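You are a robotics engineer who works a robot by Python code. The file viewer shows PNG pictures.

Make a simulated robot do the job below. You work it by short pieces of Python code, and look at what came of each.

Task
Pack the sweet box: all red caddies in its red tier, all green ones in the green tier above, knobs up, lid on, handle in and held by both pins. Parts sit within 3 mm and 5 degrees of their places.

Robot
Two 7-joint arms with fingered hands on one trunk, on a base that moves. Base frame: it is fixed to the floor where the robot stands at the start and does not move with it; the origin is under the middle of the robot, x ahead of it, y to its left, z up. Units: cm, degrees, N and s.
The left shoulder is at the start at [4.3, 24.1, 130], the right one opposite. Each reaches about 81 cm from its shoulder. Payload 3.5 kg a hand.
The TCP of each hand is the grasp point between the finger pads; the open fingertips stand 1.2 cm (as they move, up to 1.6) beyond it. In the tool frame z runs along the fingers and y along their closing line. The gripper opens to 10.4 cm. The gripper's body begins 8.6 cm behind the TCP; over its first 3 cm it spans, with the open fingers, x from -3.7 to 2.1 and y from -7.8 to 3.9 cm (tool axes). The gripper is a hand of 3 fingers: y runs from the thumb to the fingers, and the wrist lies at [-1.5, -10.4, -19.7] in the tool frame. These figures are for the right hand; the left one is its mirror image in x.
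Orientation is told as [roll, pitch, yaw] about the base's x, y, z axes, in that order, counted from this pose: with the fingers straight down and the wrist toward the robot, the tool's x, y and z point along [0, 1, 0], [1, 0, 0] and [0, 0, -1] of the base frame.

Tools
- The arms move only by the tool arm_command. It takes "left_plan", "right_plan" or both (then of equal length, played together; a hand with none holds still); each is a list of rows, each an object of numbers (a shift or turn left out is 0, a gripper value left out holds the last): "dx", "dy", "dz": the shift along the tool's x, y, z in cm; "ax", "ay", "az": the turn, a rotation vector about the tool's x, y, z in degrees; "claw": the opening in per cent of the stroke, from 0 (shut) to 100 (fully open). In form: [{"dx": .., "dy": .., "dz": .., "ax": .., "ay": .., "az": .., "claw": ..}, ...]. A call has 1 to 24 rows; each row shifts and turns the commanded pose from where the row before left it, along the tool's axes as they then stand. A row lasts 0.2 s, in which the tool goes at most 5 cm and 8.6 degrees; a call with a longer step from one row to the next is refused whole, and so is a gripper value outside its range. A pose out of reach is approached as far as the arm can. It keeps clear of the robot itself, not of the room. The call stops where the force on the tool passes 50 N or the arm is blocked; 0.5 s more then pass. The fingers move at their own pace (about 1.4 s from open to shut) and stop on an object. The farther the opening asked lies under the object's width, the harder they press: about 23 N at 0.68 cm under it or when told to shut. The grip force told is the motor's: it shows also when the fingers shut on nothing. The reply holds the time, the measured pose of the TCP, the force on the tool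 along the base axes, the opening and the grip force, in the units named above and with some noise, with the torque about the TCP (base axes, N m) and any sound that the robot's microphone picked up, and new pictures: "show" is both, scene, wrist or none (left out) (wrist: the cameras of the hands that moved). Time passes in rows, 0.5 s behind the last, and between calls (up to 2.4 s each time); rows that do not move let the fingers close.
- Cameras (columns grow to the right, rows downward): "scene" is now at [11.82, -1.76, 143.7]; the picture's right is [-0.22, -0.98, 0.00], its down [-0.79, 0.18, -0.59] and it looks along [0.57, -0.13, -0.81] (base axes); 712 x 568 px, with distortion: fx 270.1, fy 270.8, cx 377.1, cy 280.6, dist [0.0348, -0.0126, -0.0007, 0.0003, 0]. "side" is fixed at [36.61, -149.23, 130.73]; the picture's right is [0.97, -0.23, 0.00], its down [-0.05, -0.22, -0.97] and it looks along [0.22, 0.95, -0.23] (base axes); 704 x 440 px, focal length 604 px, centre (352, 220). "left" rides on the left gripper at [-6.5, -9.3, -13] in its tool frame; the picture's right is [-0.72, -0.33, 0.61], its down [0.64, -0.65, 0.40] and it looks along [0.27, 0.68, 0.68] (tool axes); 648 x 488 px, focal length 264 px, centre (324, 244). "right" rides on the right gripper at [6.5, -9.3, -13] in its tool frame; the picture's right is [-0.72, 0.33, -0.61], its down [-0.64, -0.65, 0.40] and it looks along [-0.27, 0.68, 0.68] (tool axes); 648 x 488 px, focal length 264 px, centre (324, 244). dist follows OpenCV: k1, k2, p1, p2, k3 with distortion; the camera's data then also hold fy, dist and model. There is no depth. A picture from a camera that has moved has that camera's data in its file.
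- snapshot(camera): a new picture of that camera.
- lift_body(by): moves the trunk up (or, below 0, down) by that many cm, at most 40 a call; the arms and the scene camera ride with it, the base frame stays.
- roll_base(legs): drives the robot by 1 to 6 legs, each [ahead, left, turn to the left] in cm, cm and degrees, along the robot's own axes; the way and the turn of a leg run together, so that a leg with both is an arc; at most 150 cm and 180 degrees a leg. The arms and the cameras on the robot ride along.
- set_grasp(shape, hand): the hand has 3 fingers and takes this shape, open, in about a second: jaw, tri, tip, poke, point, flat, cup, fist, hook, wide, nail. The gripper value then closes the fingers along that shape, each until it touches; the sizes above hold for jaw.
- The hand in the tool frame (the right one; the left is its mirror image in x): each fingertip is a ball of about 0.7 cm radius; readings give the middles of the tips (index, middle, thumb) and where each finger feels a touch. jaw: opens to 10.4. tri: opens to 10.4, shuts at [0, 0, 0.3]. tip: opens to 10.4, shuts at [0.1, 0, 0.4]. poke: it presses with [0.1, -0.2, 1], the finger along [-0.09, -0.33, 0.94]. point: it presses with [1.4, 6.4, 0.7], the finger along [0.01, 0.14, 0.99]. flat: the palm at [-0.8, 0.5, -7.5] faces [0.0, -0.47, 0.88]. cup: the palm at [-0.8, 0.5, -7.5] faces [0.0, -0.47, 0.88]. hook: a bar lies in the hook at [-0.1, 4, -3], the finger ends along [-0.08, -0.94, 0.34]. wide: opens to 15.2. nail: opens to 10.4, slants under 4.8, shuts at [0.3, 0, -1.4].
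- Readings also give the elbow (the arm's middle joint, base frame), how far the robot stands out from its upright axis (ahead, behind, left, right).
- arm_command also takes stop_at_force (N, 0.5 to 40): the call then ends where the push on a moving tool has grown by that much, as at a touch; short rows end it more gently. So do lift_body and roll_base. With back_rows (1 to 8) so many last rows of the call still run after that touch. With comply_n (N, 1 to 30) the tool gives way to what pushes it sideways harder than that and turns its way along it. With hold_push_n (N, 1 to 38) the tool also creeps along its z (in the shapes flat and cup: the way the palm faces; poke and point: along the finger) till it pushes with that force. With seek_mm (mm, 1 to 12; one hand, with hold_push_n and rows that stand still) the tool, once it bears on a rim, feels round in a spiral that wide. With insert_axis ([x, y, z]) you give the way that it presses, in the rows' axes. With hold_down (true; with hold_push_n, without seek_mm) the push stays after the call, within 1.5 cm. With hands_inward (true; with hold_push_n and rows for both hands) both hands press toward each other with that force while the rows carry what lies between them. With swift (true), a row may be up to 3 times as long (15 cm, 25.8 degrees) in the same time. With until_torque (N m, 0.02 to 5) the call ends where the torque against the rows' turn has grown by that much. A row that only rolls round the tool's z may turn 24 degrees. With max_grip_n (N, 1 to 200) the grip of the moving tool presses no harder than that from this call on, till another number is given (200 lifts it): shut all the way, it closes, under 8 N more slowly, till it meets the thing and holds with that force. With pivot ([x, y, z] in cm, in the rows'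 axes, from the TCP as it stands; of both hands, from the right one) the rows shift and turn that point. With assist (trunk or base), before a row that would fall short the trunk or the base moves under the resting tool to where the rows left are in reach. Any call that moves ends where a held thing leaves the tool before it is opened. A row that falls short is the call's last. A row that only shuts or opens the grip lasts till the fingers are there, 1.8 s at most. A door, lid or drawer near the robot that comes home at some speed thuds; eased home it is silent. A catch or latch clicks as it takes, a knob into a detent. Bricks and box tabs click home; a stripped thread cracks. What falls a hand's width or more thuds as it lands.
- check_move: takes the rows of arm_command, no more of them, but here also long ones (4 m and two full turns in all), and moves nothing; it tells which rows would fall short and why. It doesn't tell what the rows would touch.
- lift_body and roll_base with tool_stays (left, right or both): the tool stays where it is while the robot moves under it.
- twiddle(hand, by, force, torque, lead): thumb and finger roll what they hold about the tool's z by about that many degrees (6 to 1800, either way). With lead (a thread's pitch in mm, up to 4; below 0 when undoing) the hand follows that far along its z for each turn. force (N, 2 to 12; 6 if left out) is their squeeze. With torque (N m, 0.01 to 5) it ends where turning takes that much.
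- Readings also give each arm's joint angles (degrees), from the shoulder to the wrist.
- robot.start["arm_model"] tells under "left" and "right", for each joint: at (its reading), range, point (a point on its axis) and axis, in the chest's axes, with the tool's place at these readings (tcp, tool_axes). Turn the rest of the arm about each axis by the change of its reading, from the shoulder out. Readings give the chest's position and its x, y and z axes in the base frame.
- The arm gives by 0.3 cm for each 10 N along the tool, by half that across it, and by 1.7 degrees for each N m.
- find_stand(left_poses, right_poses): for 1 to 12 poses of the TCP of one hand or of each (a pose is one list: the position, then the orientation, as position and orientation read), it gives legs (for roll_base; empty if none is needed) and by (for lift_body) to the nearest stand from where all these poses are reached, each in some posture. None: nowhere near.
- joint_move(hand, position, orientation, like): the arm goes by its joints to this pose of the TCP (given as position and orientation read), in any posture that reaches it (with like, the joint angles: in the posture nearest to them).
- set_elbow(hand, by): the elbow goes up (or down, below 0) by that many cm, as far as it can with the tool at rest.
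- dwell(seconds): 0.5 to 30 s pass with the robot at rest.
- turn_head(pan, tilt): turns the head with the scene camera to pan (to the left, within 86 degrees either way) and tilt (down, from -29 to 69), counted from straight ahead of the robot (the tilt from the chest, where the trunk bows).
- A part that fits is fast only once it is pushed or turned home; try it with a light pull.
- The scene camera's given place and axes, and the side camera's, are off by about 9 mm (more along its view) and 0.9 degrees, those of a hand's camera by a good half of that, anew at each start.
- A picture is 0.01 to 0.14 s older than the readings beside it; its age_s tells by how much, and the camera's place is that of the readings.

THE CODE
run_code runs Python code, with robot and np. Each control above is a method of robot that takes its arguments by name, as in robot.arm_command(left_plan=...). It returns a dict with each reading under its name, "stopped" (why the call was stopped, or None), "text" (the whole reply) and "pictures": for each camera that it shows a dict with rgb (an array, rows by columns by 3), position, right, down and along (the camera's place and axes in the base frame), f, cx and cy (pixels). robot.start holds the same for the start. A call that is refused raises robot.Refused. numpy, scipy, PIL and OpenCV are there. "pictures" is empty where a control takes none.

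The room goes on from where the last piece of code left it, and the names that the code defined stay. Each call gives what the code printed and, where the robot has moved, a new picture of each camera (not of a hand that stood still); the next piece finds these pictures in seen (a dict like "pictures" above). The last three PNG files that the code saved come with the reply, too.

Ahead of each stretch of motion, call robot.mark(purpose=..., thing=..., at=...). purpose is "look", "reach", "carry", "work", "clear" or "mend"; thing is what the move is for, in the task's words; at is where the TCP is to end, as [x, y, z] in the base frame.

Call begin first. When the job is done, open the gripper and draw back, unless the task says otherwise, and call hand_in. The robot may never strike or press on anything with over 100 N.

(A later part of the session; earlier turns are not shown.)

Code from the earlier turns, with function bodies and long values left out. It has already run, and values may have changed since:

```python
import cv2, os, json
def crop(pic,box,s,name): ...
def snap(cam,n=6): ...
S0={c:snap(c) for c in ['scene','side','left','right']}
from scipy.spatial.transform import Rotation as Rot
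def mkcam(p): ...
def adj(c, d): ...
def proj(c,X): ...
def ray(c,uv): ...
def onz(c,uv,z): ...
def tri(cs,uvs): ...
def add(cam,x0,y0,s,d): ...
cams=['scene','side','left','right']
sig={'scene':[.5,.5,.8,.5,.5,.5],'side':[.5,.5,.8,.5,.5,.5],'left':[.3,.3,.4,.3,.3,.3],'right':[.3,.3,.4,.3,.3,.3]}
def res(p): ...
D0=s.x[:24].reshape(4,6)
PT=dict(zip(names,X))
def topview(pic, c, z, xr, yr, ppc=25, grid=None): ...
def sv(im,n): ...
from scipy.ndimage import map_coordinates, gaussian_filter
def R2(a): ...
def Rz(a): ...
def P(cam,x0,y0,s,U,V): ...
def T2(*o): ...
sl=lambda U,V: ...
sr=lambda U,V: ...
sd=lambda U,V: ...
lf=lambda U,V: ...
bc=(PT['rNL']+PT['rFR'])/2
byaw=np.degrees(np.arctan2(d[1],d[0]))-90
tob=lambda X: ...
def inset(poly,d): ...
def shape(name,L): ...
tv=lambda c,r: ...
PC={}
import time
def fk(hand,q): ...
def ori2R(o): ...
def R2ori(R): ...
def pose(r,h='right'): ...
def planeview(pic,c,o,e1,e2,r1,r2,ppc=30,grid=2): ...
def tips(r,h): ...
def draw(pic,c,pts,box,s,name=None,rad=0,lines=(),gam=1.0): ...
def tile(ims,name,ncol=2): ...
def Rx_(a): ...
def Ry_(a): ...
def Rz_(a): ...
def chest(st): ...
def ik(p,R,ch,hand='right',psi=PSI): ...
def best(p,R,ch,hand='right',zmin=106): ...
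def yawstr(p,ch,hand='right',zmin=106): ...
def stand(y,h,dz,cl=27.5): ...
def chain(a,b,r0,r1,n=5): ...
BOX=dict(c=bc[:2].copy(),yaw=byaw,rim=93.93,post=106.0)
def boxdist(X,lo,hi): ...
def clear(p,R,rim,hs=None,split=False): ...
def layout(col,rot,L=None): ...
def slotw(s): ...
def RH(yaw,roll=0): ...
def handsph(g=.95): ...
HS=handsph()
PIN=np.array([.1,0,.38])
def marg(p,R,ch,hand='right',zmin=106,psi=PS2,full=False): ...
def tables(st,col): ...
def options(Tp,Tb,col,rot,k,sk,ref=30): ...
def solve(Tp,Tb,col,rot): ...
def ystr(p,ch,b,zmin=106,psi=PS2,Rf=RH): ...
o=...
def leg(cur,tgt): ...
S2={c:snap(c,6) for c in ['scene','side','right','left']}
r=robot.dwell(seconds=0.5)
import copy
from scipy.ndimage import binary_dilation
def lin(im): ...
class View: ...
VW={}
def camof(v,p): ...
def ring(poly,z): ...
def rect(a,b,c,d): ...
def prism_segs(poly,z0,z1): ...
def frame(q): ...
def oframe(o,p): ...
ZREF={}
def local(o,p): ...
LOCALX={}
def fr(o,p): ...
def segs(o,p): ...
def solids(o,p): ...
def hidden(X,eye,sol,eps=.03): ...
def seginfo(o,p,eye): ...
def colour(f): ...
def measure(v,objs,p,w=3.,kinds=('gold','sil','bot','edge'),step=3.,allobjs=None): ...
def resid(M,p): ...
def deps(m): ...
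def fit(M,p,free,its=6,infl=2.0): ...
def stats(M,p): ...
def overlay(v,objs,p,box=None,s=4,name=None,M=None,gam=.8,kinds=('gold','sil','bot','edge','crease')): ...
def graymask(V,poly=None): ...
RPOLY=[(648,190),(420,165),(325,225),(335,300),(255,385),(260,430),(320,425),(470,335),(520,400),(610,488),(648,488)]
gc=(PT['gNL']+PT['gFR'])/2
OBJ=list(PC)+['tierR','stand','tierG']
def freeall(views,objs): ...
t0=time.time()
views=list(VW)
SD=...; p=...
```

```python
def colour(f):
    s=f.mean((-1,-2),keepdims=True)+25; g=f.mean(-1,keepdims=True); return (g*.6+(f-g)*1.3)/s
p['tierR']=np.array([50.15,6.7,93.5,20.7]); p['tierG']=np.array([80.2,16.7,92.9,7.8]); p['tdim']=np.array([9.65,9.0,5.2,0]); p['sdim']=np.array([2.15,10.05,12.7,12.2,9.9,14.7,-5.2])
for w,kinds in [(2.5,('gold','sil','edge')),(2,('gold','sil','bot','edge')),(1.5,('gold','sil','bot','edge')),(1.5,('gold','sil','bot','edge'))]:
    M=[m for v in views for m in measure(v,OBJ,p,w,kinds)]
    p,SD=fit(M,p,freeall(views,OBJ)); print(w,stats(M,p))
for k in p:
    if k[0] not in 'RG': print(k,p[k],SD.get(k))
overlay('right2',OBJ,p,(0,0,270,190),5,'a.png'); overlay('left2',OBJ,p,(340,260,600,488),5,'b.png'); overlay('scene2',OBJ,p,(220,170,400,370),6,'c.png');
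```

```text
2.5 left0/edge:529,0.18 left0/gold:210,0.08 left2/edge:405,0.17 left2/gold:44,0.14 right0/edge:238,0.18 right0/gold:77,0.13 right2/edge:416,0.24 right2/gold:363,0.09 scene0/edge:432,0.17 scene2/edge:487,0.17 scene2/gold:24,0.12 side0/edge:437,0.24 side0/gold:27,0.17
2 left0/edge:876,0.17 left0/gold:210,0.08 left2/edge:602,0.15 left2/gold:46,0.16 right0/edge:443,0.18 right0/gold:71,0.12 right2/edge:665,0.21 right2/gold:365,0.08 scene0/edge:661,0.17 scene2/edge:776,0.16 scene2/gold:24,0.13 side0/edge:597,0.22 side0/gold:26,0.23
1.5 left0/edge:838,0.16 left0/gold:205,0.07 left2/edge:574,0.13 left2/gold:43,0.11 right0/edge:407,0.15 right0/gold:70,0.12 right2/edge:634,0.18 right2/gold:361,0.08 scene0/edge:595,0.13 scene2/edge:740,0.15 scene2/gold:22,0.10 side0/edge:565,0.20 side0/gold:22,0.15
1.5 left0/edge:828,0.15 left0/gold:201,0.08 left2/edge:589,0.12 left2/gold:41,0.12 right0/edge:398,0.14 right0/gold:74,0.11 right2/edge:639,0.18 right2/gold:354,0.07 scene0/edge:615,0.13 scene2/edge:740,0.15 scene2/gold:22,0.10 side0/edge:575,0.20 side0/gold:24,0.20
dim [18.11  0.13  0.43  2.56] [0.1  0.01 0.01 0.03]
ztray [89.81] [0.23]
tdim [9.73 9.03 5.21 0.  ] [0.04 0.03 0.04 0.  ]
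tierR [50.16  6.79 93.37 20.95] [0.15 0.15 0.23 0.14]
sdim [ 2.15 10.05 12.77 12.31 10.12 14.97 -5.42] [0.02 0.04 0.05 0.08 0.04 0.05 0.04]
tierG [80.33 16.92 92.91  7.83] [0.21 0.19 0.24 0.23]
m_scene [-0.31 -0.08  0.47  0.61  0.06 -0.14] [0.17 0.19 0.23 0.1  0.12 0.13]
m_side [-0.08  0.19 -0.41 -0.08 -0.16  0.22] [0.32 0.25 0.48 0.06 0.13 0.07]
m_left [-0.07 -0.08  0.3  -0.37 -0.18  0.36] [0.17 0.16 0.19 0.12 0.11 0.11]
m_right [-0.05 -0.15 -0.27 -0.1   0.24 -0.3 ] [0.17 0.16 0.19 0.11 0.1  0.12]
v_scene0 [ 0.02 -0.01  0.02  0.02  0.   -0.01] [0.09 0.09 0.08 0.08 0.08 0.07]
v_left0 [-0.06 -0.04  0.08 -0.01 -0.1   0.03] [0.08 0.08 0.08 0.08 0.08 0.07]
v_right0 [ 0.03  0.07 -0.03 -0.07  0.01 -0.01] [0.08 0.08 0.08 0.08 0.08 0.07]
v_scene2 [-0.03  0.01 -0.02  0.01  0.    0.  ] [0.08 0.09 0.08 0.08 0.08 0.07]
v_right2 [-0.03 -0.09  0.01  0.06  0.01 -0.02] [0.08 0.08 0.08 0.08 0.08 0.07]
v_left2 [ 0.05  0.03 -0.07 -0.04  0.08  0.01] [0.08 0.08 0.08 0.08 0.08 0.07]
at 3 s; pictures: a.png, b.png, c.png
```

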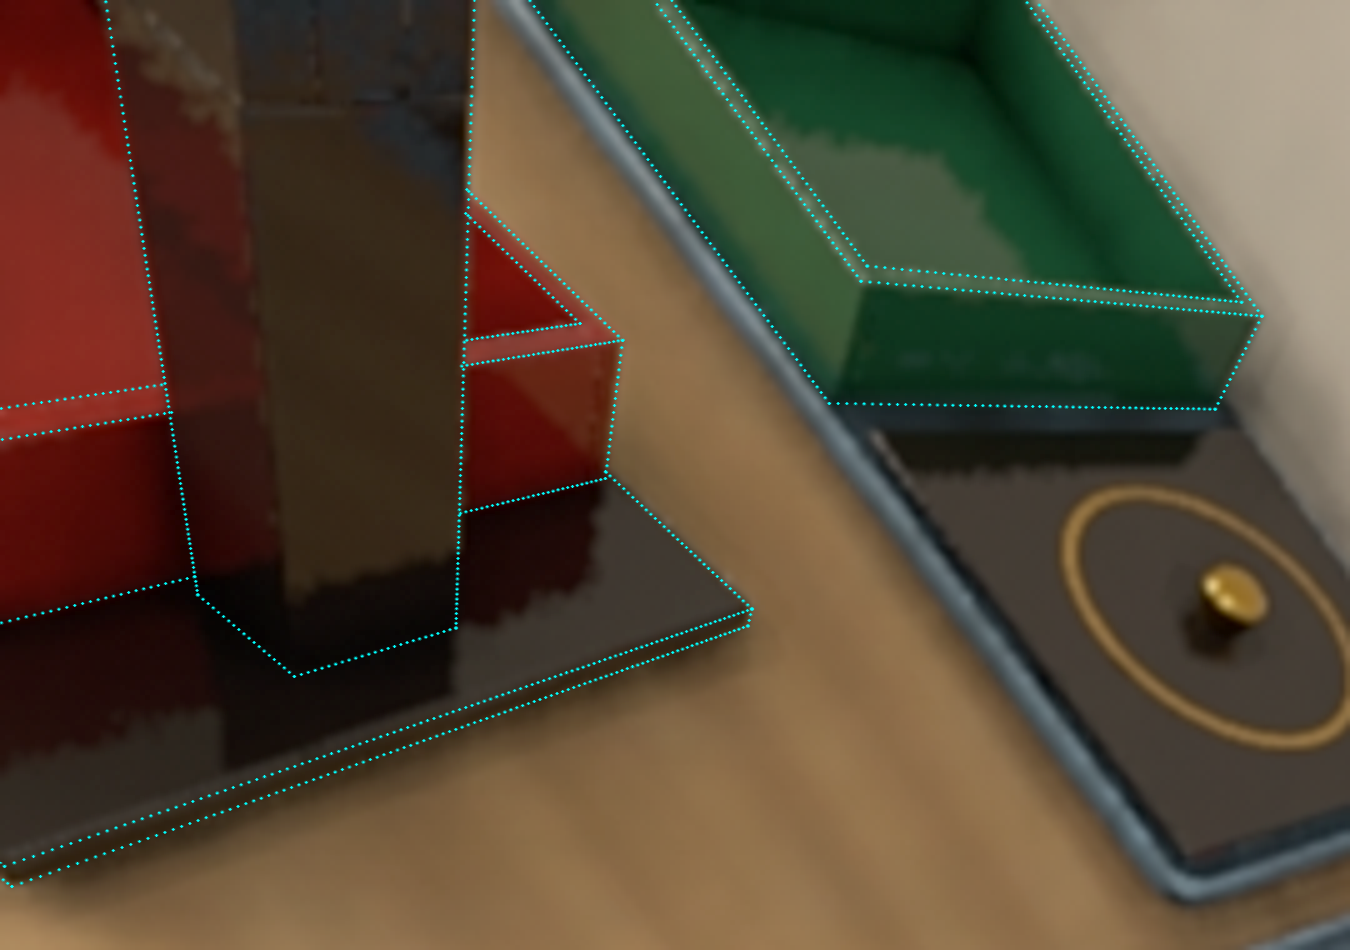

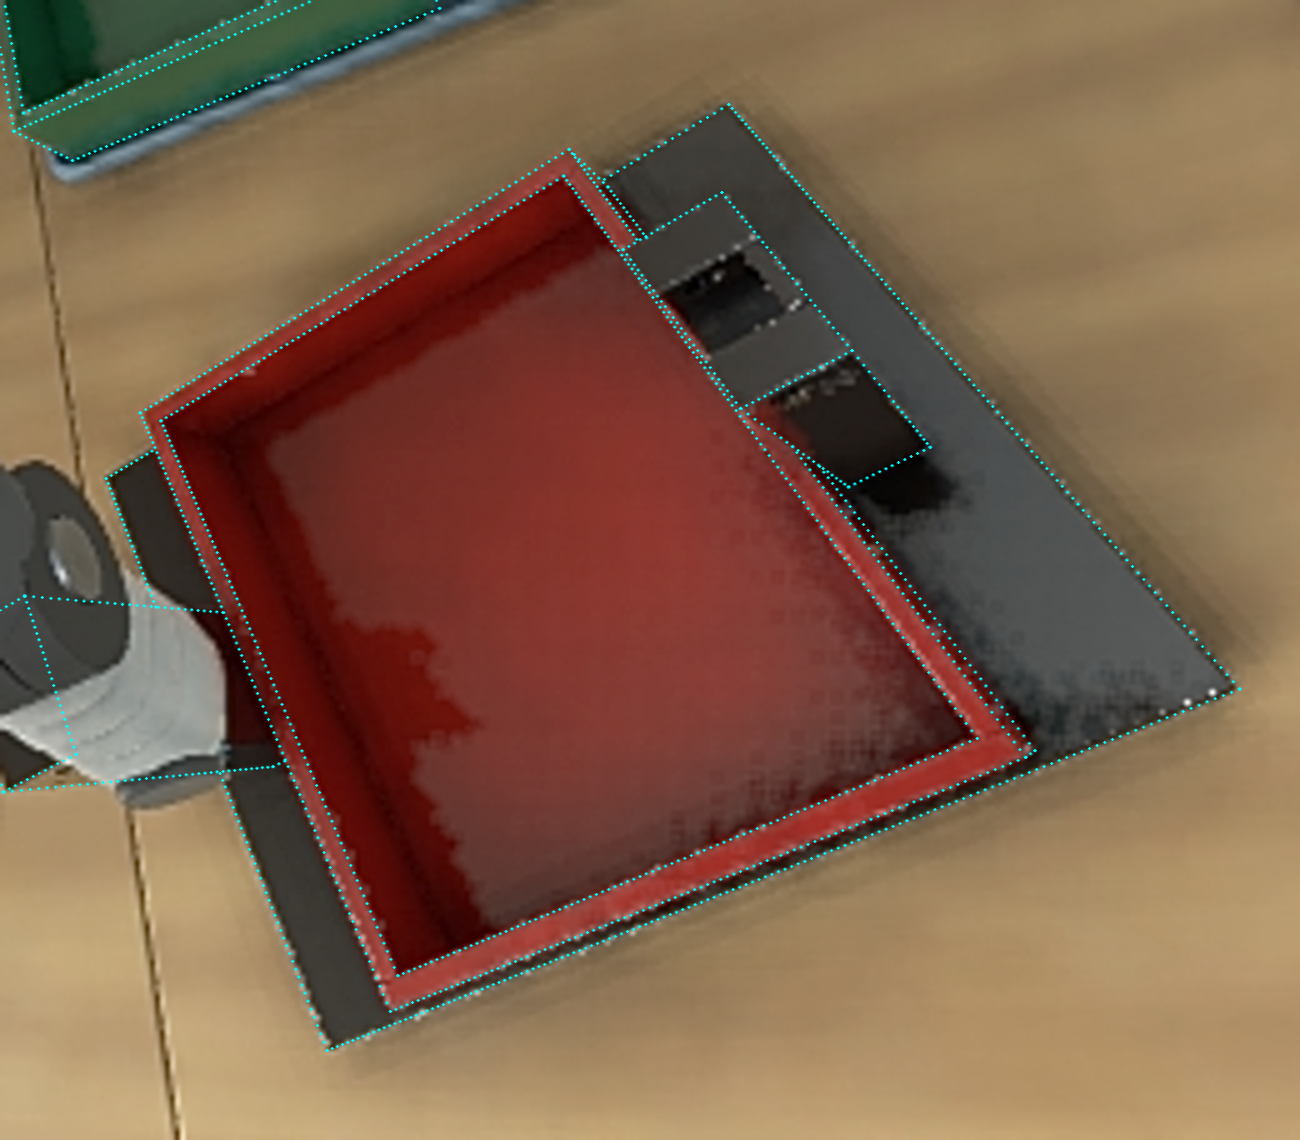

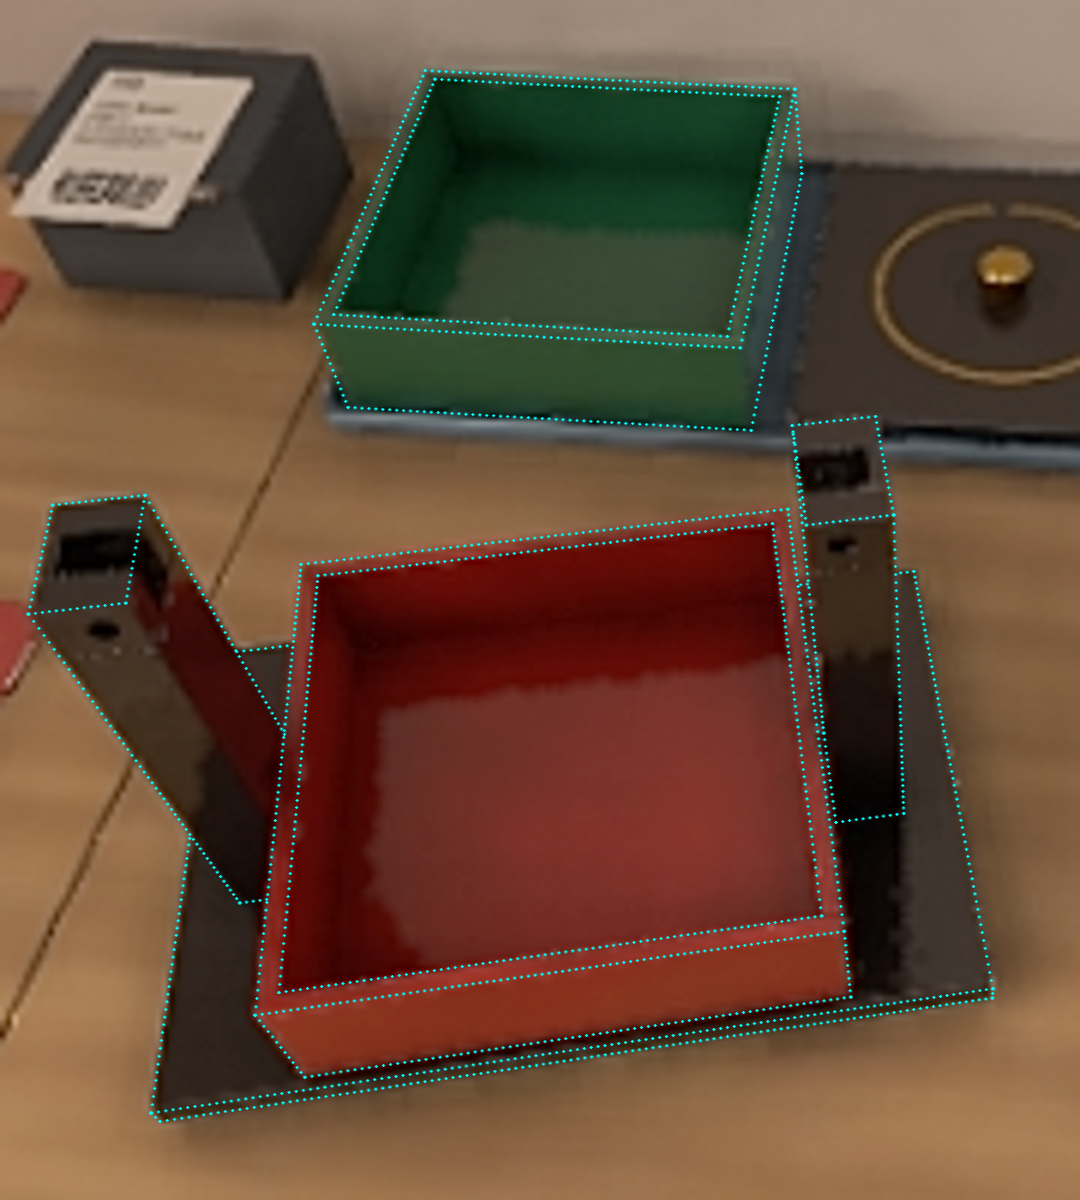

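```python
from scipy.interpolate import PchipInterpolator, BSpline
LAST={'r':r}
def do(fn,quiet=False,**k):
    r=getattr(robot,fn)(**k); LAST['r']=r
    if not quiet:
        h=k.get('hand') or ('left' if 'left_plan' in k and 'right_plan' not in k else 'right')
        print(fn,'t',r['clock'],'stop',r['stopped'],'|',r[h+'_position'],r[h+'_orientation'],'F',r.get(h+'_mean force',r[h+'_force']),'open',r[h+'_opening'],'grip',r[h+'_grip_force'],'\n   q',r[h+'_joint angles'],'elb',r[h+'_elbow'],'tips',r[h+'_fingertips'],'chest',r['chest position'])
        std=('clock','left_','right_','trunk','robot x','stands','chest','head')
        for l in r['text'].split('\n'):
            if not l.startswith(std) or 'touch' in l or 'feel' in l: print('   >',l)
    return r
def curch(): r=LAST['r']; return np.array(r['chest position']),np.array(r['chest axes']).T
def torows(poses,claws=None):
    rows=[]
    for i,((p0,R0),(p1,R1)) in enumerate(zip(poses,poses[1:])):
        d=R0.T@(p1-p0); a=Rot.from_matrix(R0.T@R1).as_rotvec(degrees=True)
        row=dict(zip(('dx','dy','dz','ax','ay','az'),[round(float(x),4) for x in np.r_[d,a]]))
        if claws is not None and claws[i] is not None: row['claw']=float(claws[i])
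        rows.append(row)
    return rows
def yawof(R): y=R[:,1]; return np.degrees(np.arctan2(y[1],y[0]))
def rotpath(R0,R1,turn=None):
    dy=(yawof(R1)-yawof(R0)+180)%360-180
    if turn is not None: dy+=360*np.round((turn-dy)/360)
    rv=Rot.from_matrix((Rz(dy)@R0).T@R1).as_rotvec()
    return lambda s:Rz(dy*s)@R0@Rot.from_rotvec(rv*s).as_matrix()
def smooth(x): x=np.clip(x,0,1); return x*x*(3-2*x)
def plan(P0,vias,P1,rs=(0,1),turn=None,v=4.2,w=7.8,acc=1.3,deg=2,nmin=2):
    """rounded path from pose P0 along control points to P1; the turn runs between fractions rs of the way"""
    cp=np.array([P0[0],*vias,P1[0]],float); k=min(deg,len(cp)-1)
    t=np.r_[[0]*k,np.linspace(0,1,len(cp)-k+1),[1]*k]; X=BSpline(t,cp,k)(np.linspace(0,1,601))
    s=np.r_[0,np.cumsum(np.linalg.norm(np.diff(X,axis=0),axis=1))]; Ltot=s[-1]
    if Ltot<1e-6: u=np.linspace(0,1,601)
    else: u=np.linspace(0,1,601); X=np.array([np.interp(u*Ltot,s,X[:,i]) for i in range(3)]).T
    f=rotpath(P0[1],P1[1],turn); x=np.clip((u-rs[0])/(rs[1]-rs[0]),0,1); g=.6*x+.4*smooth(x)
    ang=sum(np.degrees(Rot.from_matrix(f(a).T@f(a+.1)).magnitude()) for a in np.arange(0,1,.1))
    c=np.r_[0,np.cumsum(np.maximum(np.diff(u)*Ltot/v,np.diff(g)*ang/w))]; C=c[-1]+1e-9
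    a=acc/v; ta=min(1/a,np.sqrt(C/a)); vm=a*ta; T=C/vm+ta; n=max(nmin,int(np.ceil(T))); tt=np.linspace(0,T,n+1)
    cc=np.where(tt<ta,.5*a*tt**2,np.where(tt>T-ta,C-.5*a*(T-tt)**2,.5*a*ta**2+vm*(tt-ta))); uu=np.interp(cc,c,u); uu[-1]=1
    return [(np.array([np.interp(x,u,X[:,i]) for i in range(3)]),f(np.interp(x,u,g))) for x in uu]
def check(poses,hand='right'):
    ii=np.unique(np.linspace(0,len(poses)-1,min(len(poses),25)).round().astype(int))
    return robot.check_move(**{hand+'_plan':torows([poses[i] for i in ii])})['text']
BOX.update(c=p['tierR'][:2].copy(),yaw=p['tierR'][3],rim=93.5,post=105.8); Lt=18.0
def clear(p_,R,rim,hs=None,split=False):
    hs=HS if hs is None else hs
    X=p_+hs[:,:3]@R.T; X=np.c_[(X[:,:2]-BOX['c'])@R2(BOX['yaw']),X[:,2]]
    dp=min((boxdist(X,np.array([-2.15,a,80]),np.array([2.15,b,BOX['post']]))-hs[:,3]).min() for a,b in [(10,12.75),(-12.75,-10)])
    dw=min((boxdist(X,np.array([a,b,80]),np.array([c,d,rim]))-hs[:,3]).min() for a,b,c,d in [(9,-9.7,9.7,9.7),(-9.7,-9.7,-9,9.7),(-9.7,9,9.7,9.7),(-9.7,-9.7,9.7,-9)])
    return (dp,dw) if split else min(dp,dw)
def table(k,col,rot,sk,z,rim,yaws=np.arange(-20,171,10),rolls=(-10,0,10)):
    s=slotw(layout(col,rot)[sk]); ch=curch(); print(k,'->',sk,s)
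    sym={'Q':(0,90,180,270),'P':(0,180)}.get(k[1],(0,))
    print('yaw   ',' '.join('%4d'%y for y in yaws))
    for ro in rolls: print('c%4d '%ro,' '.join('%4.1f'%min(clear(np.r_[s[:2],z+dz]-RH(y,ro)@PIN,RH(y,ro),rim) for dz in (0,2,4,8)) for y in yaws))
    print('mbox  ',' '.join('%4d'%min(marg([*s[:2],zz],RH(y),ch,zmin=110) for zz in (z,110)) for y in yaws))
    for a in sym:
        d=(s[2]+a-p[k][2]+180)%360-180
        print('d%5d'%d,' '.join('%4d'%min(marg([*p[k][:2],zz],RH(y-d),ch) for zz in (91,97)) for y in yaws))
for k,sk in [('RL1','Lb'),('RL2','La'),('RM','M'),('RS2','Sw'),('RS1','Sw'),('RS1','Si'),('RQ','Q'),('RP','P')]: table(k,'R',90,sk,92.2,93.5)
cur=pose(LAST['r'])
print(check(plan(cur,[],(np.array([81.9,-28.7,95]),RH(50)))))
print(check(plan(pose(LAST['r'],'left'),[],(np.array([29,27,122.]),RH(-10))),'left'))
```

```text
RL1 -> Lb [ 55.77   8.94 200.95]
yaw     -20  -10    0   10   20   30   40   50   60   70   80   90  100  110  120  130  140  150  160  170
c -10  -0.4 -1.7 -2.0 -2.0 -0.4  0.3  0.4  0.6  0.9  1.2  1.2  0.8  0.6 -0.9 -2.0 -2.0 -1.2  1.0  0.9  0.6
c   0  -1.0 -2.0 -1.3 -0.0  0.2  0.2  0.3  0.5  0.8  0.7  0.5  0.9  0.1 -1.2 -2.0 -1.2  0.8  1.0  0.7  0.5
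c  10  -0.9 -0.1  0.3  0.2  0.2  0.2  0.3 -0.3 -0.3 -0.0  0.9  0.8 -0.2 -1.0 -0.4  1.2  1.0  0.8  0.5  0.4
mbox      0    7   12   17   21   24   26   28   28   29   29   28   26   16  -99  -99  -99  -99  -99  -99
d   13   27   33   37   38   38   36   32   26   16  -99  -99  -99  -99  -99  -99  -99  -99  -99  -99  -99
RL2 -> La [ 52.31   1.19 110.95]
yaw     -20  -10    0   10   20   30   40   50   60   70   80   90  100  110  120  130  140  150  160  170
c -10  -0.2  0.2  0.8  1.5  2.0  2.0  1.4  0.7  0.1 -0.6 -1.4 -1.8 -1.8 -1.8 -1.8 -1.8 -1.8 -1.8 -1.7 -1.6
c   0  -0.7 -0.4  0.1  0.5  0.5  0.0 -0.6 -1.3 -1.6 -1.8 -1.8 -1.8 -1.8 -1.8 -1.8 -1.8 -1.7 -1.0 -0.3  0.3
c  10  -1.1 -1.1 -1.1 -1.0 -1.2 -1.6 -1.6 -1.7 -1.8 -1.8 -1.8 -1.8 -1.8 -1.8 -1.3 -0.5  0.2  0.7  1.0  1.4
mbox     20   23   26   27   27   29   31   35   36   37   37   37   36   35   31   29   29   21    5  -99
d   14   30   29   28   29   26   16  -99  -99  -99  -99  -99  -99  -99  -99  -99  -99  -99  -99  -99  -99
RM -> M [ 42.42  10.25 155.95]
yaw     -20  -10    0   10   20   30   40   50   60   70   80   90  100  110  120  130  140  150  160  170
c -10   0.6  0.6  0.4  0.3  0.2  0.2  0.2  0.3  0.4  0.3  0.2  0.1  0.1  0.2  0.3  0.4  0.6  0.5  0.3  0.2
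c   0   0.7  0.5  0.4  0.3  0.2  0.2  0.3  0.4  0.6  0.5  0.4  0.2  0.2  0.2  0.2  0.3  0.5  0.8  0.5  0.4
c  10   0.5  0.4  0.2  0.2  0.2  0.3  0.4  0.5  0.8  0.7  0.5  0.3  0.2 -0.0  0.1  0.3  0.4  0.6  0.5  0.1
mbox     -2    2    6   10   14   17   20   23   25   26   27   27   27   27   25   22   17   11  -99  -99
d  125   16   17   18   19   18   18   20   22   21   18   18   22   24   24   25   26   27   28   28   28
RS2 -> Sw [ 51.69  15.4  -69.05]
yaw     -20  -10    0   10   20   30   40   50   60   70   80   90  100  110  120  130  140  150  160  170
c -10  -1.8 -1.8 -1.8 -1.8 -1.7 -1.0 -0.7 -0.6 -0.7 -0.7 -0.7 -0.7 -0.7 -1.1 -0.9 -0.7 -0.7 -0.6 -0.8 -0.9
c   0  -1.8 -1.8 -1.3 -0.4  0.2  0.2 -0.1 -0.4 -0.6 -0.7 -0.7 -0.7 -0.7 -0.7 -0.7 -0.7 -0.7 -0.6 -0.4 -0.7
c  10  -1.2 -0.6 -0.5 -0.1  0.6  0.5  0.1 -0.2 -0.5 -0.6 -0.7 -0.7 -0.7 -0.7 -0.7 -0.7 -0.7 -0.7 -0.6 -0.4
mbox    -99  -99  -99   -1    4    9   12   15   17   17   17   15   10  -99  -99  -99  -99  -99  -99  -99
d  -58   22   23   23   25   28   30   27   23   19   17   13   13   10   10    9   10   11   12   12   12
RS1 -> Sw [ 51.69  15.4  -69.05]
yaw     -20  -10    0   10   20   30   40   50   60   70   80   90  100  110  120  130  140  150  160  170
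c -10  -1.8 -1.8 -1.8 -1.8 -1.7 -1.0 -0.7 -0.6 -0.7 -0.7 -0.7 -0.7 -0.7 -1.1 -0.9 -0.7 -0.7 -0.6 -0.8 -0.9
c   0  -1.8 -1.8 -1.3 -0.4  0.2  0.2 -0.1 -0.4 -0.6 -0.7 -0.7 -0.7 -0.7 -0.7 -0.7 -0.7 -0.7 -0.6 -0.4 -0.7
c  10  -1.2 -0.6 -0.5 -0.1  0.6  0.5  0.1 -0.2 -0.5 -0.6 -0.7 -0.7 -0.7 -0.7 -0.7 -0.7 -0.7 -0.7 -0.6 -0.4
mbox    -99  -99  -99   -1    4    9   12   15   17   17   17   15   10  -99  -99  -99  -99  -99  -99  -99
d -173   38   32   31   26   25   23   21   20   19   18   18   18   19   19   20   20   19   20   19   16
RS1 -> Si [47.36  5.72 20.95]
yaw     -20  -10    0   10   20   30   40   50   60   70   80   90  100  110  120  130  140  150  160  170
c -10   0.2  2.4  3.3  3.1  3.0  2.9  2.9  3.0  3.2  3.3  3.5  2.5  1.6  0.6  0.2  0.3 -0.2 -1.3 -2.0 -2.0
c   0   1.7  3.4  3.2  3.1  3.0  3.0  3.1  3.2  3.1  2.2  1.2  0.6  0.1  0.2  0.5  0.1 -1.1 -2.0 -2.0 -2.0
c  10   3.3  3.1  3.0  3.0  3.0  3.1  3.1  1.9  0.7 -0.2 -0.9 -0.8 -0.4 -0.2  0.2 -0.5 -1.3 -1.3 -0.9  0.1
mbox     10   14   18   21   24   27   28   29   29   29   29   29   29   30   29   28   26   20    7  -99
d  -83   24   26   27   28   29   30   32   33   36   38   32   31   26   25   23   21   20   19   18   18
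RQ -> Q [ 48.56  10.99 110.95]
yaw     -20  -10    0   10   20   30   40   50   60   70   80   90  100  110  120  130  140  150  160  170
c -10  -1.3 -0.4  0.4  1.0  1.5  1.5  1.1  0.9  0.7  0.7  0.8  1.0  1.3  1.0  0.8  0.8  0.4 -0.2 -0.1  0.7
c   0   0.1  1.2  2.3  2.7  3.2  3.0  2.6  2.2  1.9  1.7  1.6  1.5  1.5  1.0  0.7  0.6  0.5  0.6  0.8  1.1
c  10   0.5  1.8  3.2  3.5  3.8  3.5  3.1  2.8  2.1  1.2  1.0  1.0  1.2  1.1  0.7  0.4  0.1 -0.1 -0.1 -0.0
mbox     -3    2    7   11   15   19   22   24   26   27   27   27   26   24   20   13  -99  -99  -99  -99
d  136  -99  -99  -99  -99   18   23   23   27   26   22   23   27   27   26   26   26   26   26   27   27
d -133  -99  -99  -99  -99  -99  -99  -99  -99  -99  -99  -99  -99  -99   18   23   23   27   26   22   23
d  -43   27   27   28   28   27   15  -99  -99  -99  -99  -99  -99  -99  -99  -99  -99  -99  -99  -99  -99
d   46   22   23   27   27   26   26   26   26   26   27   27   28   28   27   15  -99  -99  -99  -99  -99
RP -> P [ 44.67   2.28 110.95]
yaw     -20  -10    0   10   20   30   40   50   60   70   80   90  100  110  120  130  140  150  160  170
c -10   0.2 -0.1 -0.3 -0.4 -0.5 -0.5 -0.5 -0.4 -0.2 -0.1  0.1  0.4  0.7  1.0  0.7  0.4 -0.3 -0.6 -0.4 -1.4
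c   0   0.0 -0.2 -0.3 -0.4 -0.5 -0.5 -0.4 -0.3 -0.1  0.1  0.4  0.7  1.0  0.1 -0.6 -0.8 -0.5  0.0 -0.8 -2.0
c  10  -0.1 -0.3 -0.4 -0.5 -0.5 -0.4 -0.3 -0.2  0.1  0.3  0.6 -0.4 -1.0 -1.0 -1.0 -0.4 -0.2 -0.7 -1.3 -1.3
mbox     13   16   19   23   27   28   28   28   28   29   31   34   35   33   31   29   29   29   27   22
d    5    1    0   -2   -3   -2   -1    0    2    5    9   12   16   20   23   26   26   26   26   26   27
d -174   26   27   30   30   26   27   25   22   20   19   19   18   18   17   14   10    7    4    1    0
every row is in reach
right fingertips at the last pose, as now bent (base frame): [[85.6, -24.2, 94.8], [82.3, -29.5, 99.7], [78.0, -33.2, 94.8]]
every row is in reach
left fingertips at the last pose, as now bent (base frame): [[34.7, 25.5, 121.8], [35.0, 27.1, 121.7], [23.2, 28.1, 121.9]]
at 3 s; pictures: scene, side
```

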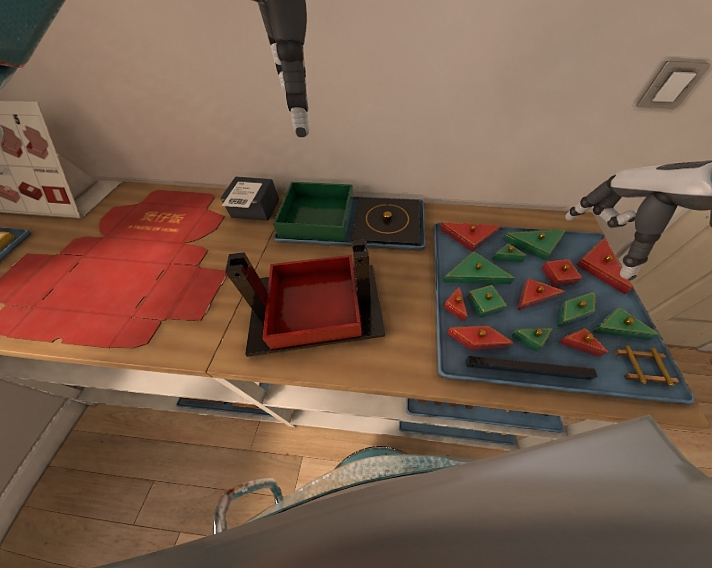

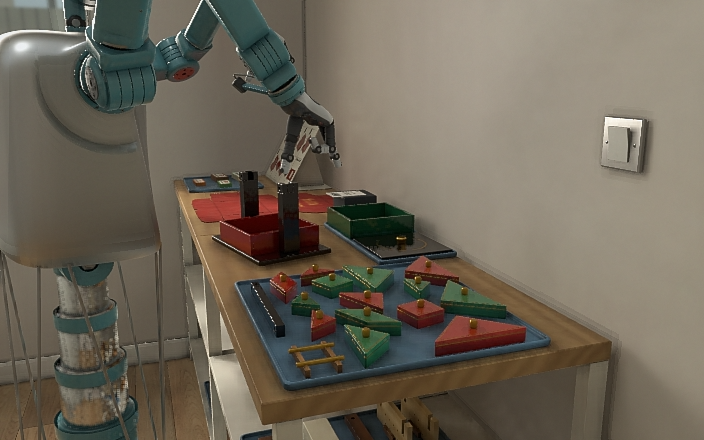

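```python
def chk(poses,hand='right',cur=None):
    cur=cur or pose(LAST['r'],hand)
    t=robot.check_move(**{hand+'_plan':torows([cur]+[(np.array(a,float),b) for a,b in poses])})['text']
    return '\n'.join(l for l in t.split('\n') if 'fingertips' not in l)
seq=[([81.9,-28.7,95],RH(46)),([81.9,-28.7,91],RH(46)),([81.9,-28.7,97],RH(46)),([64,-5,102],RH(55)),([55.8,8.9,99],RH(60)),([55.8,8.9,92.5],RH(60)),([55.8,8.9,99],RH(60))]
print(chk(seq))
seq+=[([64,-10,108],RH(40)),([77.5,-62,96],RH(11,-10)),([77.5,-62,91],RH(11,-10)),([70,-40,105],RH(15,-10)),([54,-5,112],RH(25,-10)),([52.3,1.2,108],RH(25,-10)),([52.3,1.2,92.5],RH(25,-10)),([52.3,1.2,110],RH(25,-10))]
print(chk(seq))
seq+=[([53,-52,96],RH(81,12)),([53,-52,91],RH(81,12)),([53,-40,105],RH(60,12)),([52,0,112],RH(23,12)),([51.7,15.4,99],RH(23,12)),([51.7,15.4,92.5],RH(23,12))]
print(chk(seq))
for ro in (0,10,15):
    o=marg([51.7,15.4,92.5],RH(23,ro),curch(),full=True,zmin=110); i=np.unravel_index(o[1].argmax(),o[1].shape); print(ro,o[1][i],o[0][i],o[2][i[1]])
o=ik(np.array([81.9,-28.7,95]),RH(46),curch()); print([(b,o[1][b].max().round(),o[0][b,o[1][b].argmax()].round(),o[2][o[1][b].argmax()].round()) for b in range(4)])
```

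```text
every row is in reach
right hand would fall short: row 13, 14, 15 (row 13: the arm would meet the other arm; short by 5.6 cm and 0.0 degrees; the last pose is in reach with the trunk moved by 5.0 cm; with assist the robot looks for a place from which the rows are in reach)
Traceback (most recent call last):
  File "code25", line 11, in <module>
    print(chk(seq))
          ~~~^^^^^
  File "code25", line 4, in chk
    t=robot.check_move(**{hand+'_plan':torows([cur]+[(np.array(a,float),b) for a,b in poses])})['text']
      ~~~~~~~~~~~~~~~~^^^^^^^^^^^^^^^^^^^^^^^^^^^^^^^^^^^^^^^^^^^^^^^^^^^^^^^^^^^^^^^^^^^^^^^^^
Refused: row 19 goes too far
at 3 s; pictures: scene, side
```

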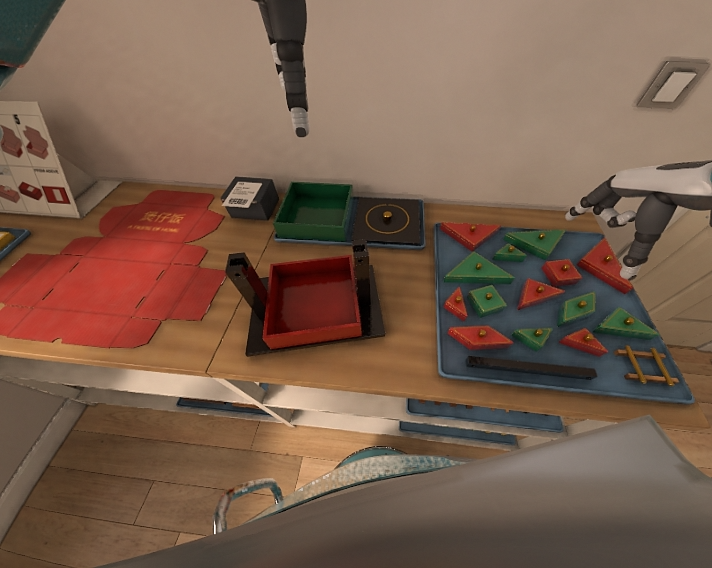

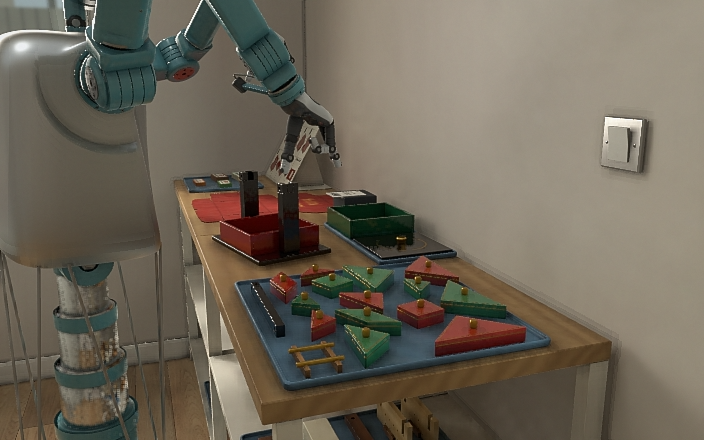

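```python
def resample(poses,n):
    m=len(poses)-1; o=[]
    for x in np.linspace(0,m,n+1):
        i=min(int(x),m-1); f=x-i; (a,A),(b,B)=poses[i],poses[i+1]
        o.append((a+(b-a)*f,A@Rot.from_rotvec(Rot.from_matrix(A.T@B).as_rotvec()*f).as_matrix()))
    return o
R_=RH(46); tgt=np.r_[p['RL1'][:2],p['ztray'][0]+3.4]-R_@PIN
pr=plan(pose(LAST['r']),[np.r_[tgt[:2],107]],(tgt,R_),rs=(0,.8),v=3.6)
pl=plan(pose(LAST['r'],'left'),[],(np.array([26,27,122.]),RH(10)),v=3.6)
n=max(len(pr),len(pl))-1; pr=resample(pr,n); pl=resample(pl,n); print(n)
rows=torows(pr,[26]*n); rowl=torows(pl)
print(robot.check_move(right_plan=rows,left_plan=rowl)['text'])
robot.mark(purpose='reach',thing='large red caddy',at=tgt.round(1).tolist())
r=do('arm_command',right_plan=rows,left_plan=rowl); print(tgt, r['left_position'],r['left_joint angles'])
S3={c:snap(c,6) for c in ['right','scene','side']}; r3=r
crop(S3['right'],(160,140,480,440),4,'a.png')
```

```text
14
every row is in reach
left fingertips at the last pose, as now bent (base frame): [[31.9, 27.5, 121.8], [31.7, 29.2, 121.7], [20.3, 26.0, 121.9]]
right fingertips at the last pose, as now bent (base frame): [[85.9, -24.7, 93.3], [82.3, -29.7, 98.2], [77.7, -33.2, 93.3]]
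arm_command t 7.6 stop None | [81.92, -28.83, 93.47] [0.0, 0.2, 46.1] F [0.8, 0.6, -0.1] open 2.39 grip 0.1 
   q [55.5, 35.0, -31.8, 42.9, 66.2, -56.2, -35.4] elb [48.5, -43.82, 116.44] tips [[-0.05, 1.99, 0.39], [-0.93, -0.44, -4.74], [0.1, -2.12, 0.31]] chest [10.65, -17.04, 130.28]
   > left joints allow a turn about the tool's z of: [200.0, -50.0]
   > right joints allow a turn about the tool's z of: [100.0, -10.0]
[ 81.92 -28.92  93.59] [25.97, 27.04, 122.2] [93.1, 93.9, -61.0, 135.5, 92.7, -77.0, 29.8]
at 8 s; pictures: scene, right, left, side, a.png
```

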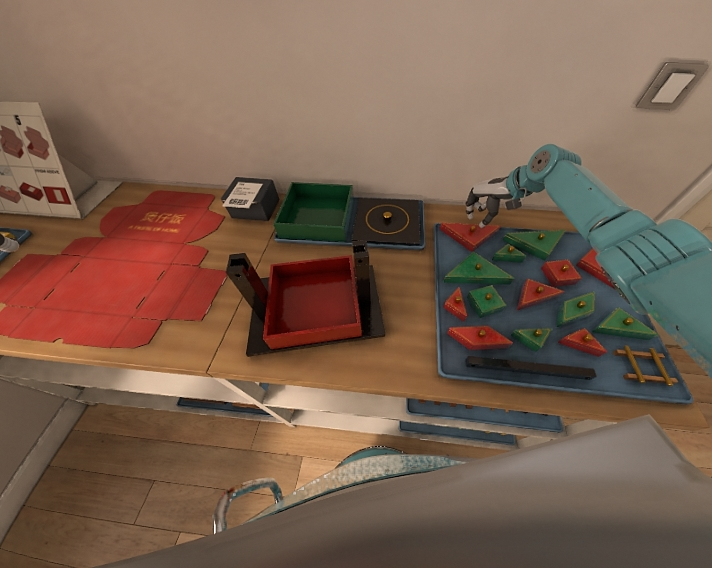

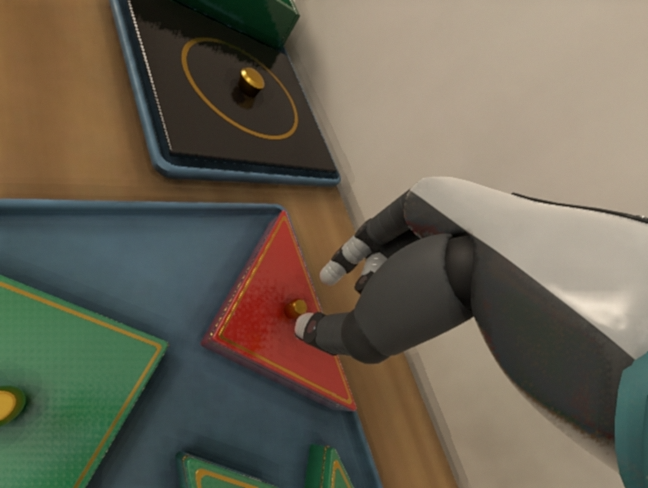

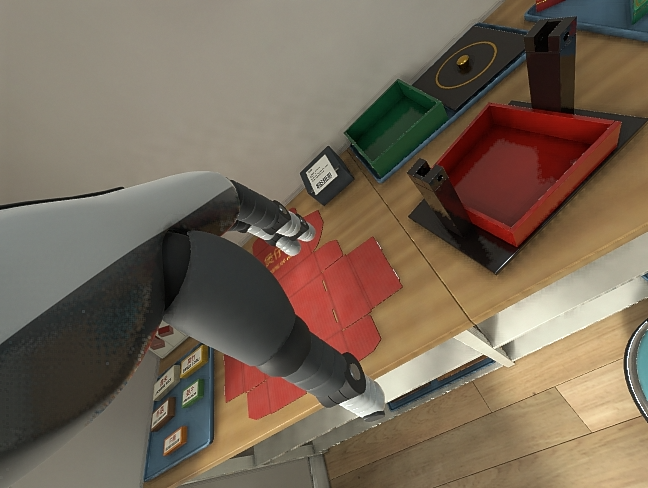

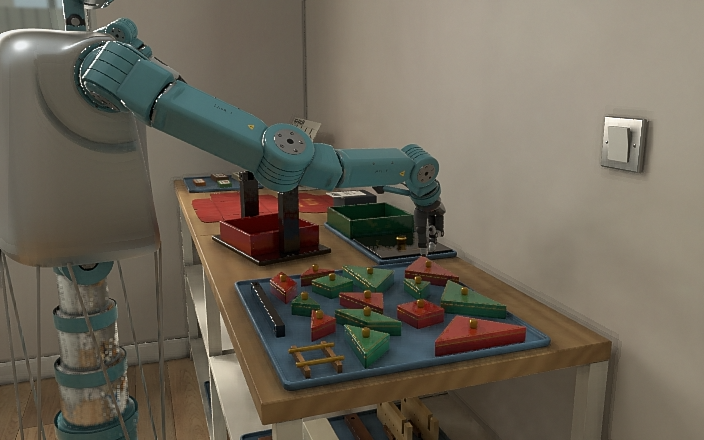

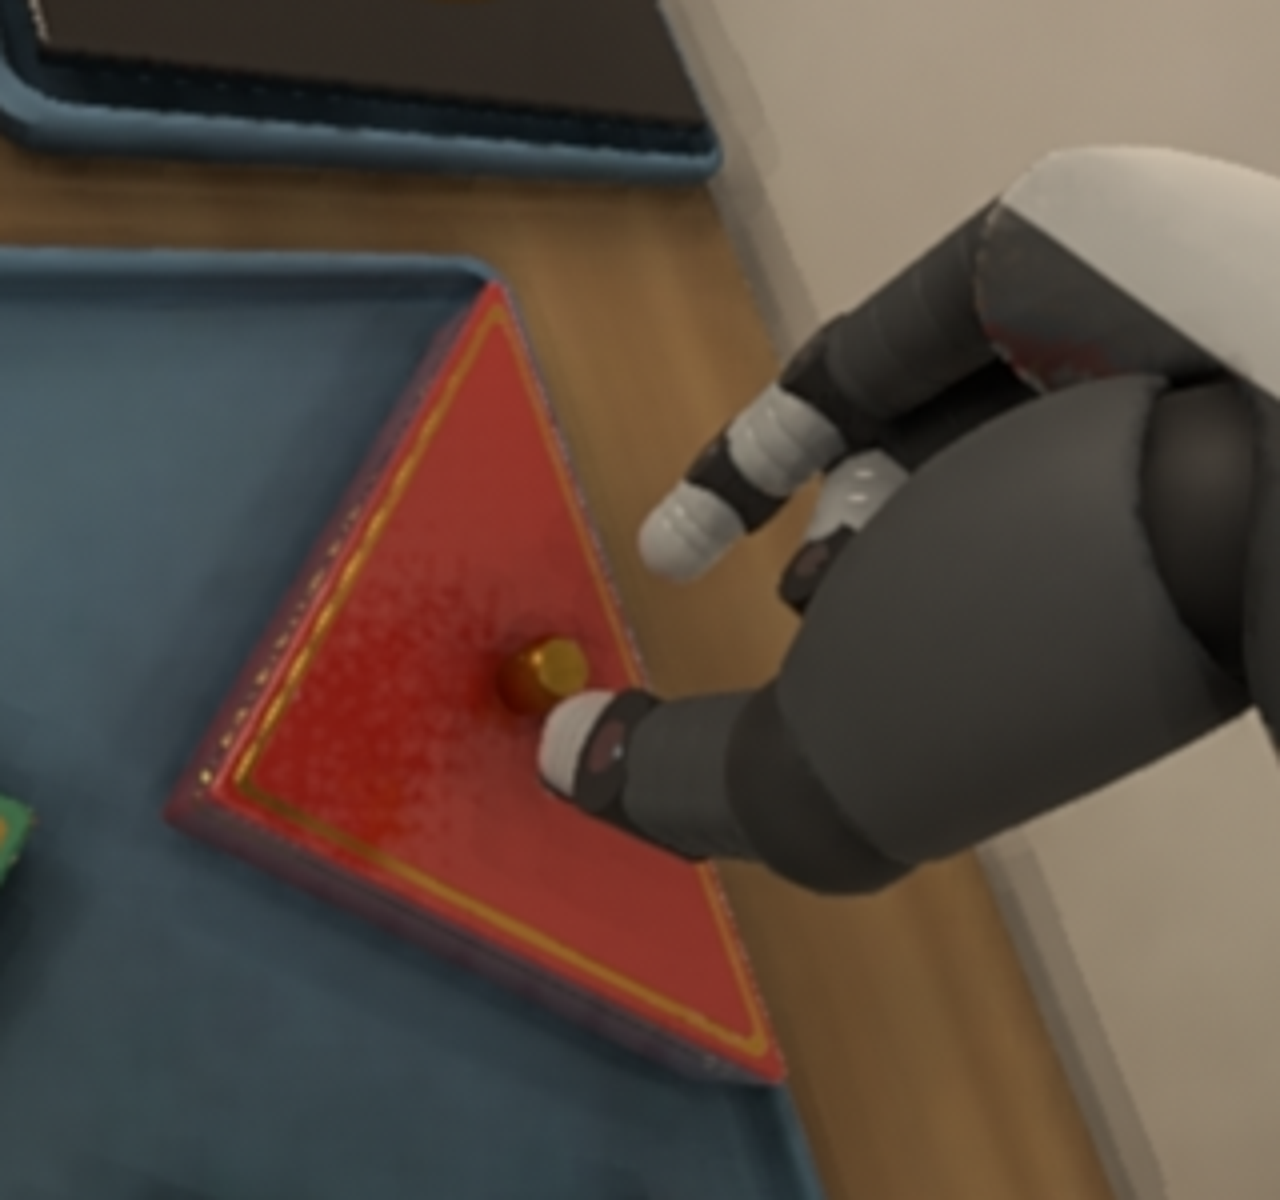

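```python
RPOLY2=[(648,190),(420,165),(312,262),(285,325),(310,362),(375,375),(470,335),(520,400),(610,488),(648,488)]
LPOLY=[(0,190),(230,160),(325,225),(320,300),(395,385),(392,430),(330,425),(170,335),(0,488)]
def addview(name,pic,cam,r=None,poly=None):
    V=VW[name]=View(pic,cam,r); p['v_'+name]=np.zeros(6)
    if cam=='right': graymask(V,poly or RPOLY2)
    if cam=='left': graymask(V,LPOLY)
    return V
def align(v,objs,ws=(7,4,2.5,1.5),sg=[.3,.3,.3,.3,.3,.3],extra={},allobjs=None):
    global p
    for w in ws:
        M=measure(v,objs,p,w,('gold','sil','bot','edge') if w<3 else ('gold','sil'),allobjs=allobjs)
        p,SD=fit(M,p,{'v_'+v:(np.zeros(6),sg),**extra})
    return M,SD
S3['left']=snap('left',6)
addview('right3',S3['right'],'right',r3); addview('left3',S3['left'],'left',r3)
for v in ('right3','left3'):
    M,SD=align(v,OBJ); print(stats(M,p),p['v_'+v])
views=[v for v in VW]
MS={}
def refit(views,n=2,objsof={},extra={}):
    global p
    for i in range(n):
        M=[m for v in views for m in measure(v,objsof.get(v,OBJ),p,1.5)]
        p,SD=fit(M,p,{**freeall(views,OBJ),**extra})
    return M,SD
M,SD=refit(views); print(stats(M,p))
for k in p:
    if k[0] not in 'G': print(k,p[k],SD.get(k))
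def circ(c,R,r,n=24): a=np.linspace(0,2*np.pi,n+1); X=c+r*(np.cos(a)[:,None]*R[:,0]+np.sin(a)[:,None]*R[:,1]); return list(zip(X[:-1],X[1:]))
c=camof('right3',p); R,t=fr('GL2',p); R1,t1=fr('RL1',p)
overlay('right3',OBJ,p,(160,190,400,430),5,'a.png')
tile([draw(S3['right'],c,tips(r3,'right'),(270,240,360,350),8,rad=.7,lines=circ(t1,R1,.65)+circ(t1+[0,0,1.3],R1,.65),gam=.8),draw(S3['right'],c,[],(0,360,70,450),8,lines=circ(t,R,.65)+circ(t+[0,0,1.3],R,.65),gam=.8)],'b.png')
```

```text
right3/edge:230,0.26 right3/gold:234,0.13 [ 0.09 -0.03  0.02 -0.03 -0.38  0.06]
left3/edge:556,0.20 [ 0.04 -0.02  0.07 -0.06 -0.19  0.16]
left0/edge:840,0.16 left0/gold:208,0.06 left2/edge:576,0.14 left2/gold:42,0.16 left3/edge:575,0.20 right0/edge:413,0.13 right0/gold:72,0.13 right2/edge:639,0.18 right2/gold:352,0.08 right3/edge:252,0.17 right3/gold:257,0.06 scene0/edge:613,0.12 scene2/edge:734,0.14 scene2/gold:22,0.10 side0/edge:583,0.19 side0/gold:23,0.18
RL1 [  81.88  -28.79 -172.78] [0.14 0.14 0.13]
RL2 [ 77.53 -62.13  96.2 ] [0.17 0.18 0.27]
RQ [ 72.16 -51.16 -25.68] [0.15 0.16 0.77]
RM [ 63.97 -44.25  30.2 ] [0.14 0.15 0.26]
RS1 [ 57.1  -25.7  104.29] [0.12 0.12 0.34]
RS2 [ 53.26 -52.13 -10.86] [0.14 0.16 0.33]
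RP [ 49.53 -30.82 105.35] [0.12 0.13 0.15]
dim [18.02  0.11  0.42  2.53] [0.07 0.01 0.01 0.02]
ztray [89.8] [0.21]
tdim [9.73 9.04 5.23 0.  ] [0.02 0.02 0.03 0.  ]
tierR [50.21  6.82 93.38 20.98] [0.12 0.12 0.21 0.11]
sdim [ 2.16 10.05 12.76 12.27 10.13 14.96 -5.41] [0.02 0.03 0.03 0.05 0.03 0.04 0.03]
tierG [80.39 16.98 92.92  7.95] [0.15 0.14 0.21 0.2 ]
m_scene [-0.26 -0.08  0.51  0.65 -0.01 -0.14] [0.15 0.17 0.21 0.1  0.11 0.11]
m_side [-0.08  0.15 -0.37 -0.09 -0.14  0.23] [0.29 0.23 0.37 0.06 0.11 0.07]
m_left [-0.04 -0.14  0.32 -0.42 -0.3   0.42] [0.16 0.14 0.18 0.09 0.09 0.1 ]
m_right [-0.05 -0.18 -0.21 -0.07  0.18 -0.3 ] [0.16 0.15 0.18 0.09 0.09 0.1 ]
v_scene0 [ 0.02 -0.01  0.02  0.02 -0.01 -0.  ] [0.08 0.08 0.08 0.08 0.08 0.07]
v_left0 [-0.05 -0.05  0.06  0.01 -0.07  0.  ] [0.07 0.07 0.07 0.07 0.07 0.06]
v_right0 [ 0.03  0.08 -0.02 -0.06  0.04 -0.02] [0.08 0.08 0.08 0.07 0.08 0.07]
v_scene2 [-0.03  0.   -0.02  0.01  0.01 -0.  ] [0.08 0.08 0.08 0.08 0.08 0.07]
v_right2 [-0.03 -0.07  0.02  0.06  0.04 -0.  ] [0.07 0.07 0.06 0.07 0.07 0.06]
v_left2 [ 0.06  0.01 -0.1  -0.02  0.12 -0.02] [0.07 0.08 0.07 0.07 0.07 0.06]
v_right3 [-0.01 -0.03 -0.02 -0.01 -0.06 -0.01] [0.07 0.07 0.08 0.07 0.09 0.07]
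v_left3 [-0.01  0.02  0.05 -0.04 -0.09  0.06] [0.08 0.08 0.07 0.07 0.07 0.07]
at 8 s; pictures: a.png, b.png
```

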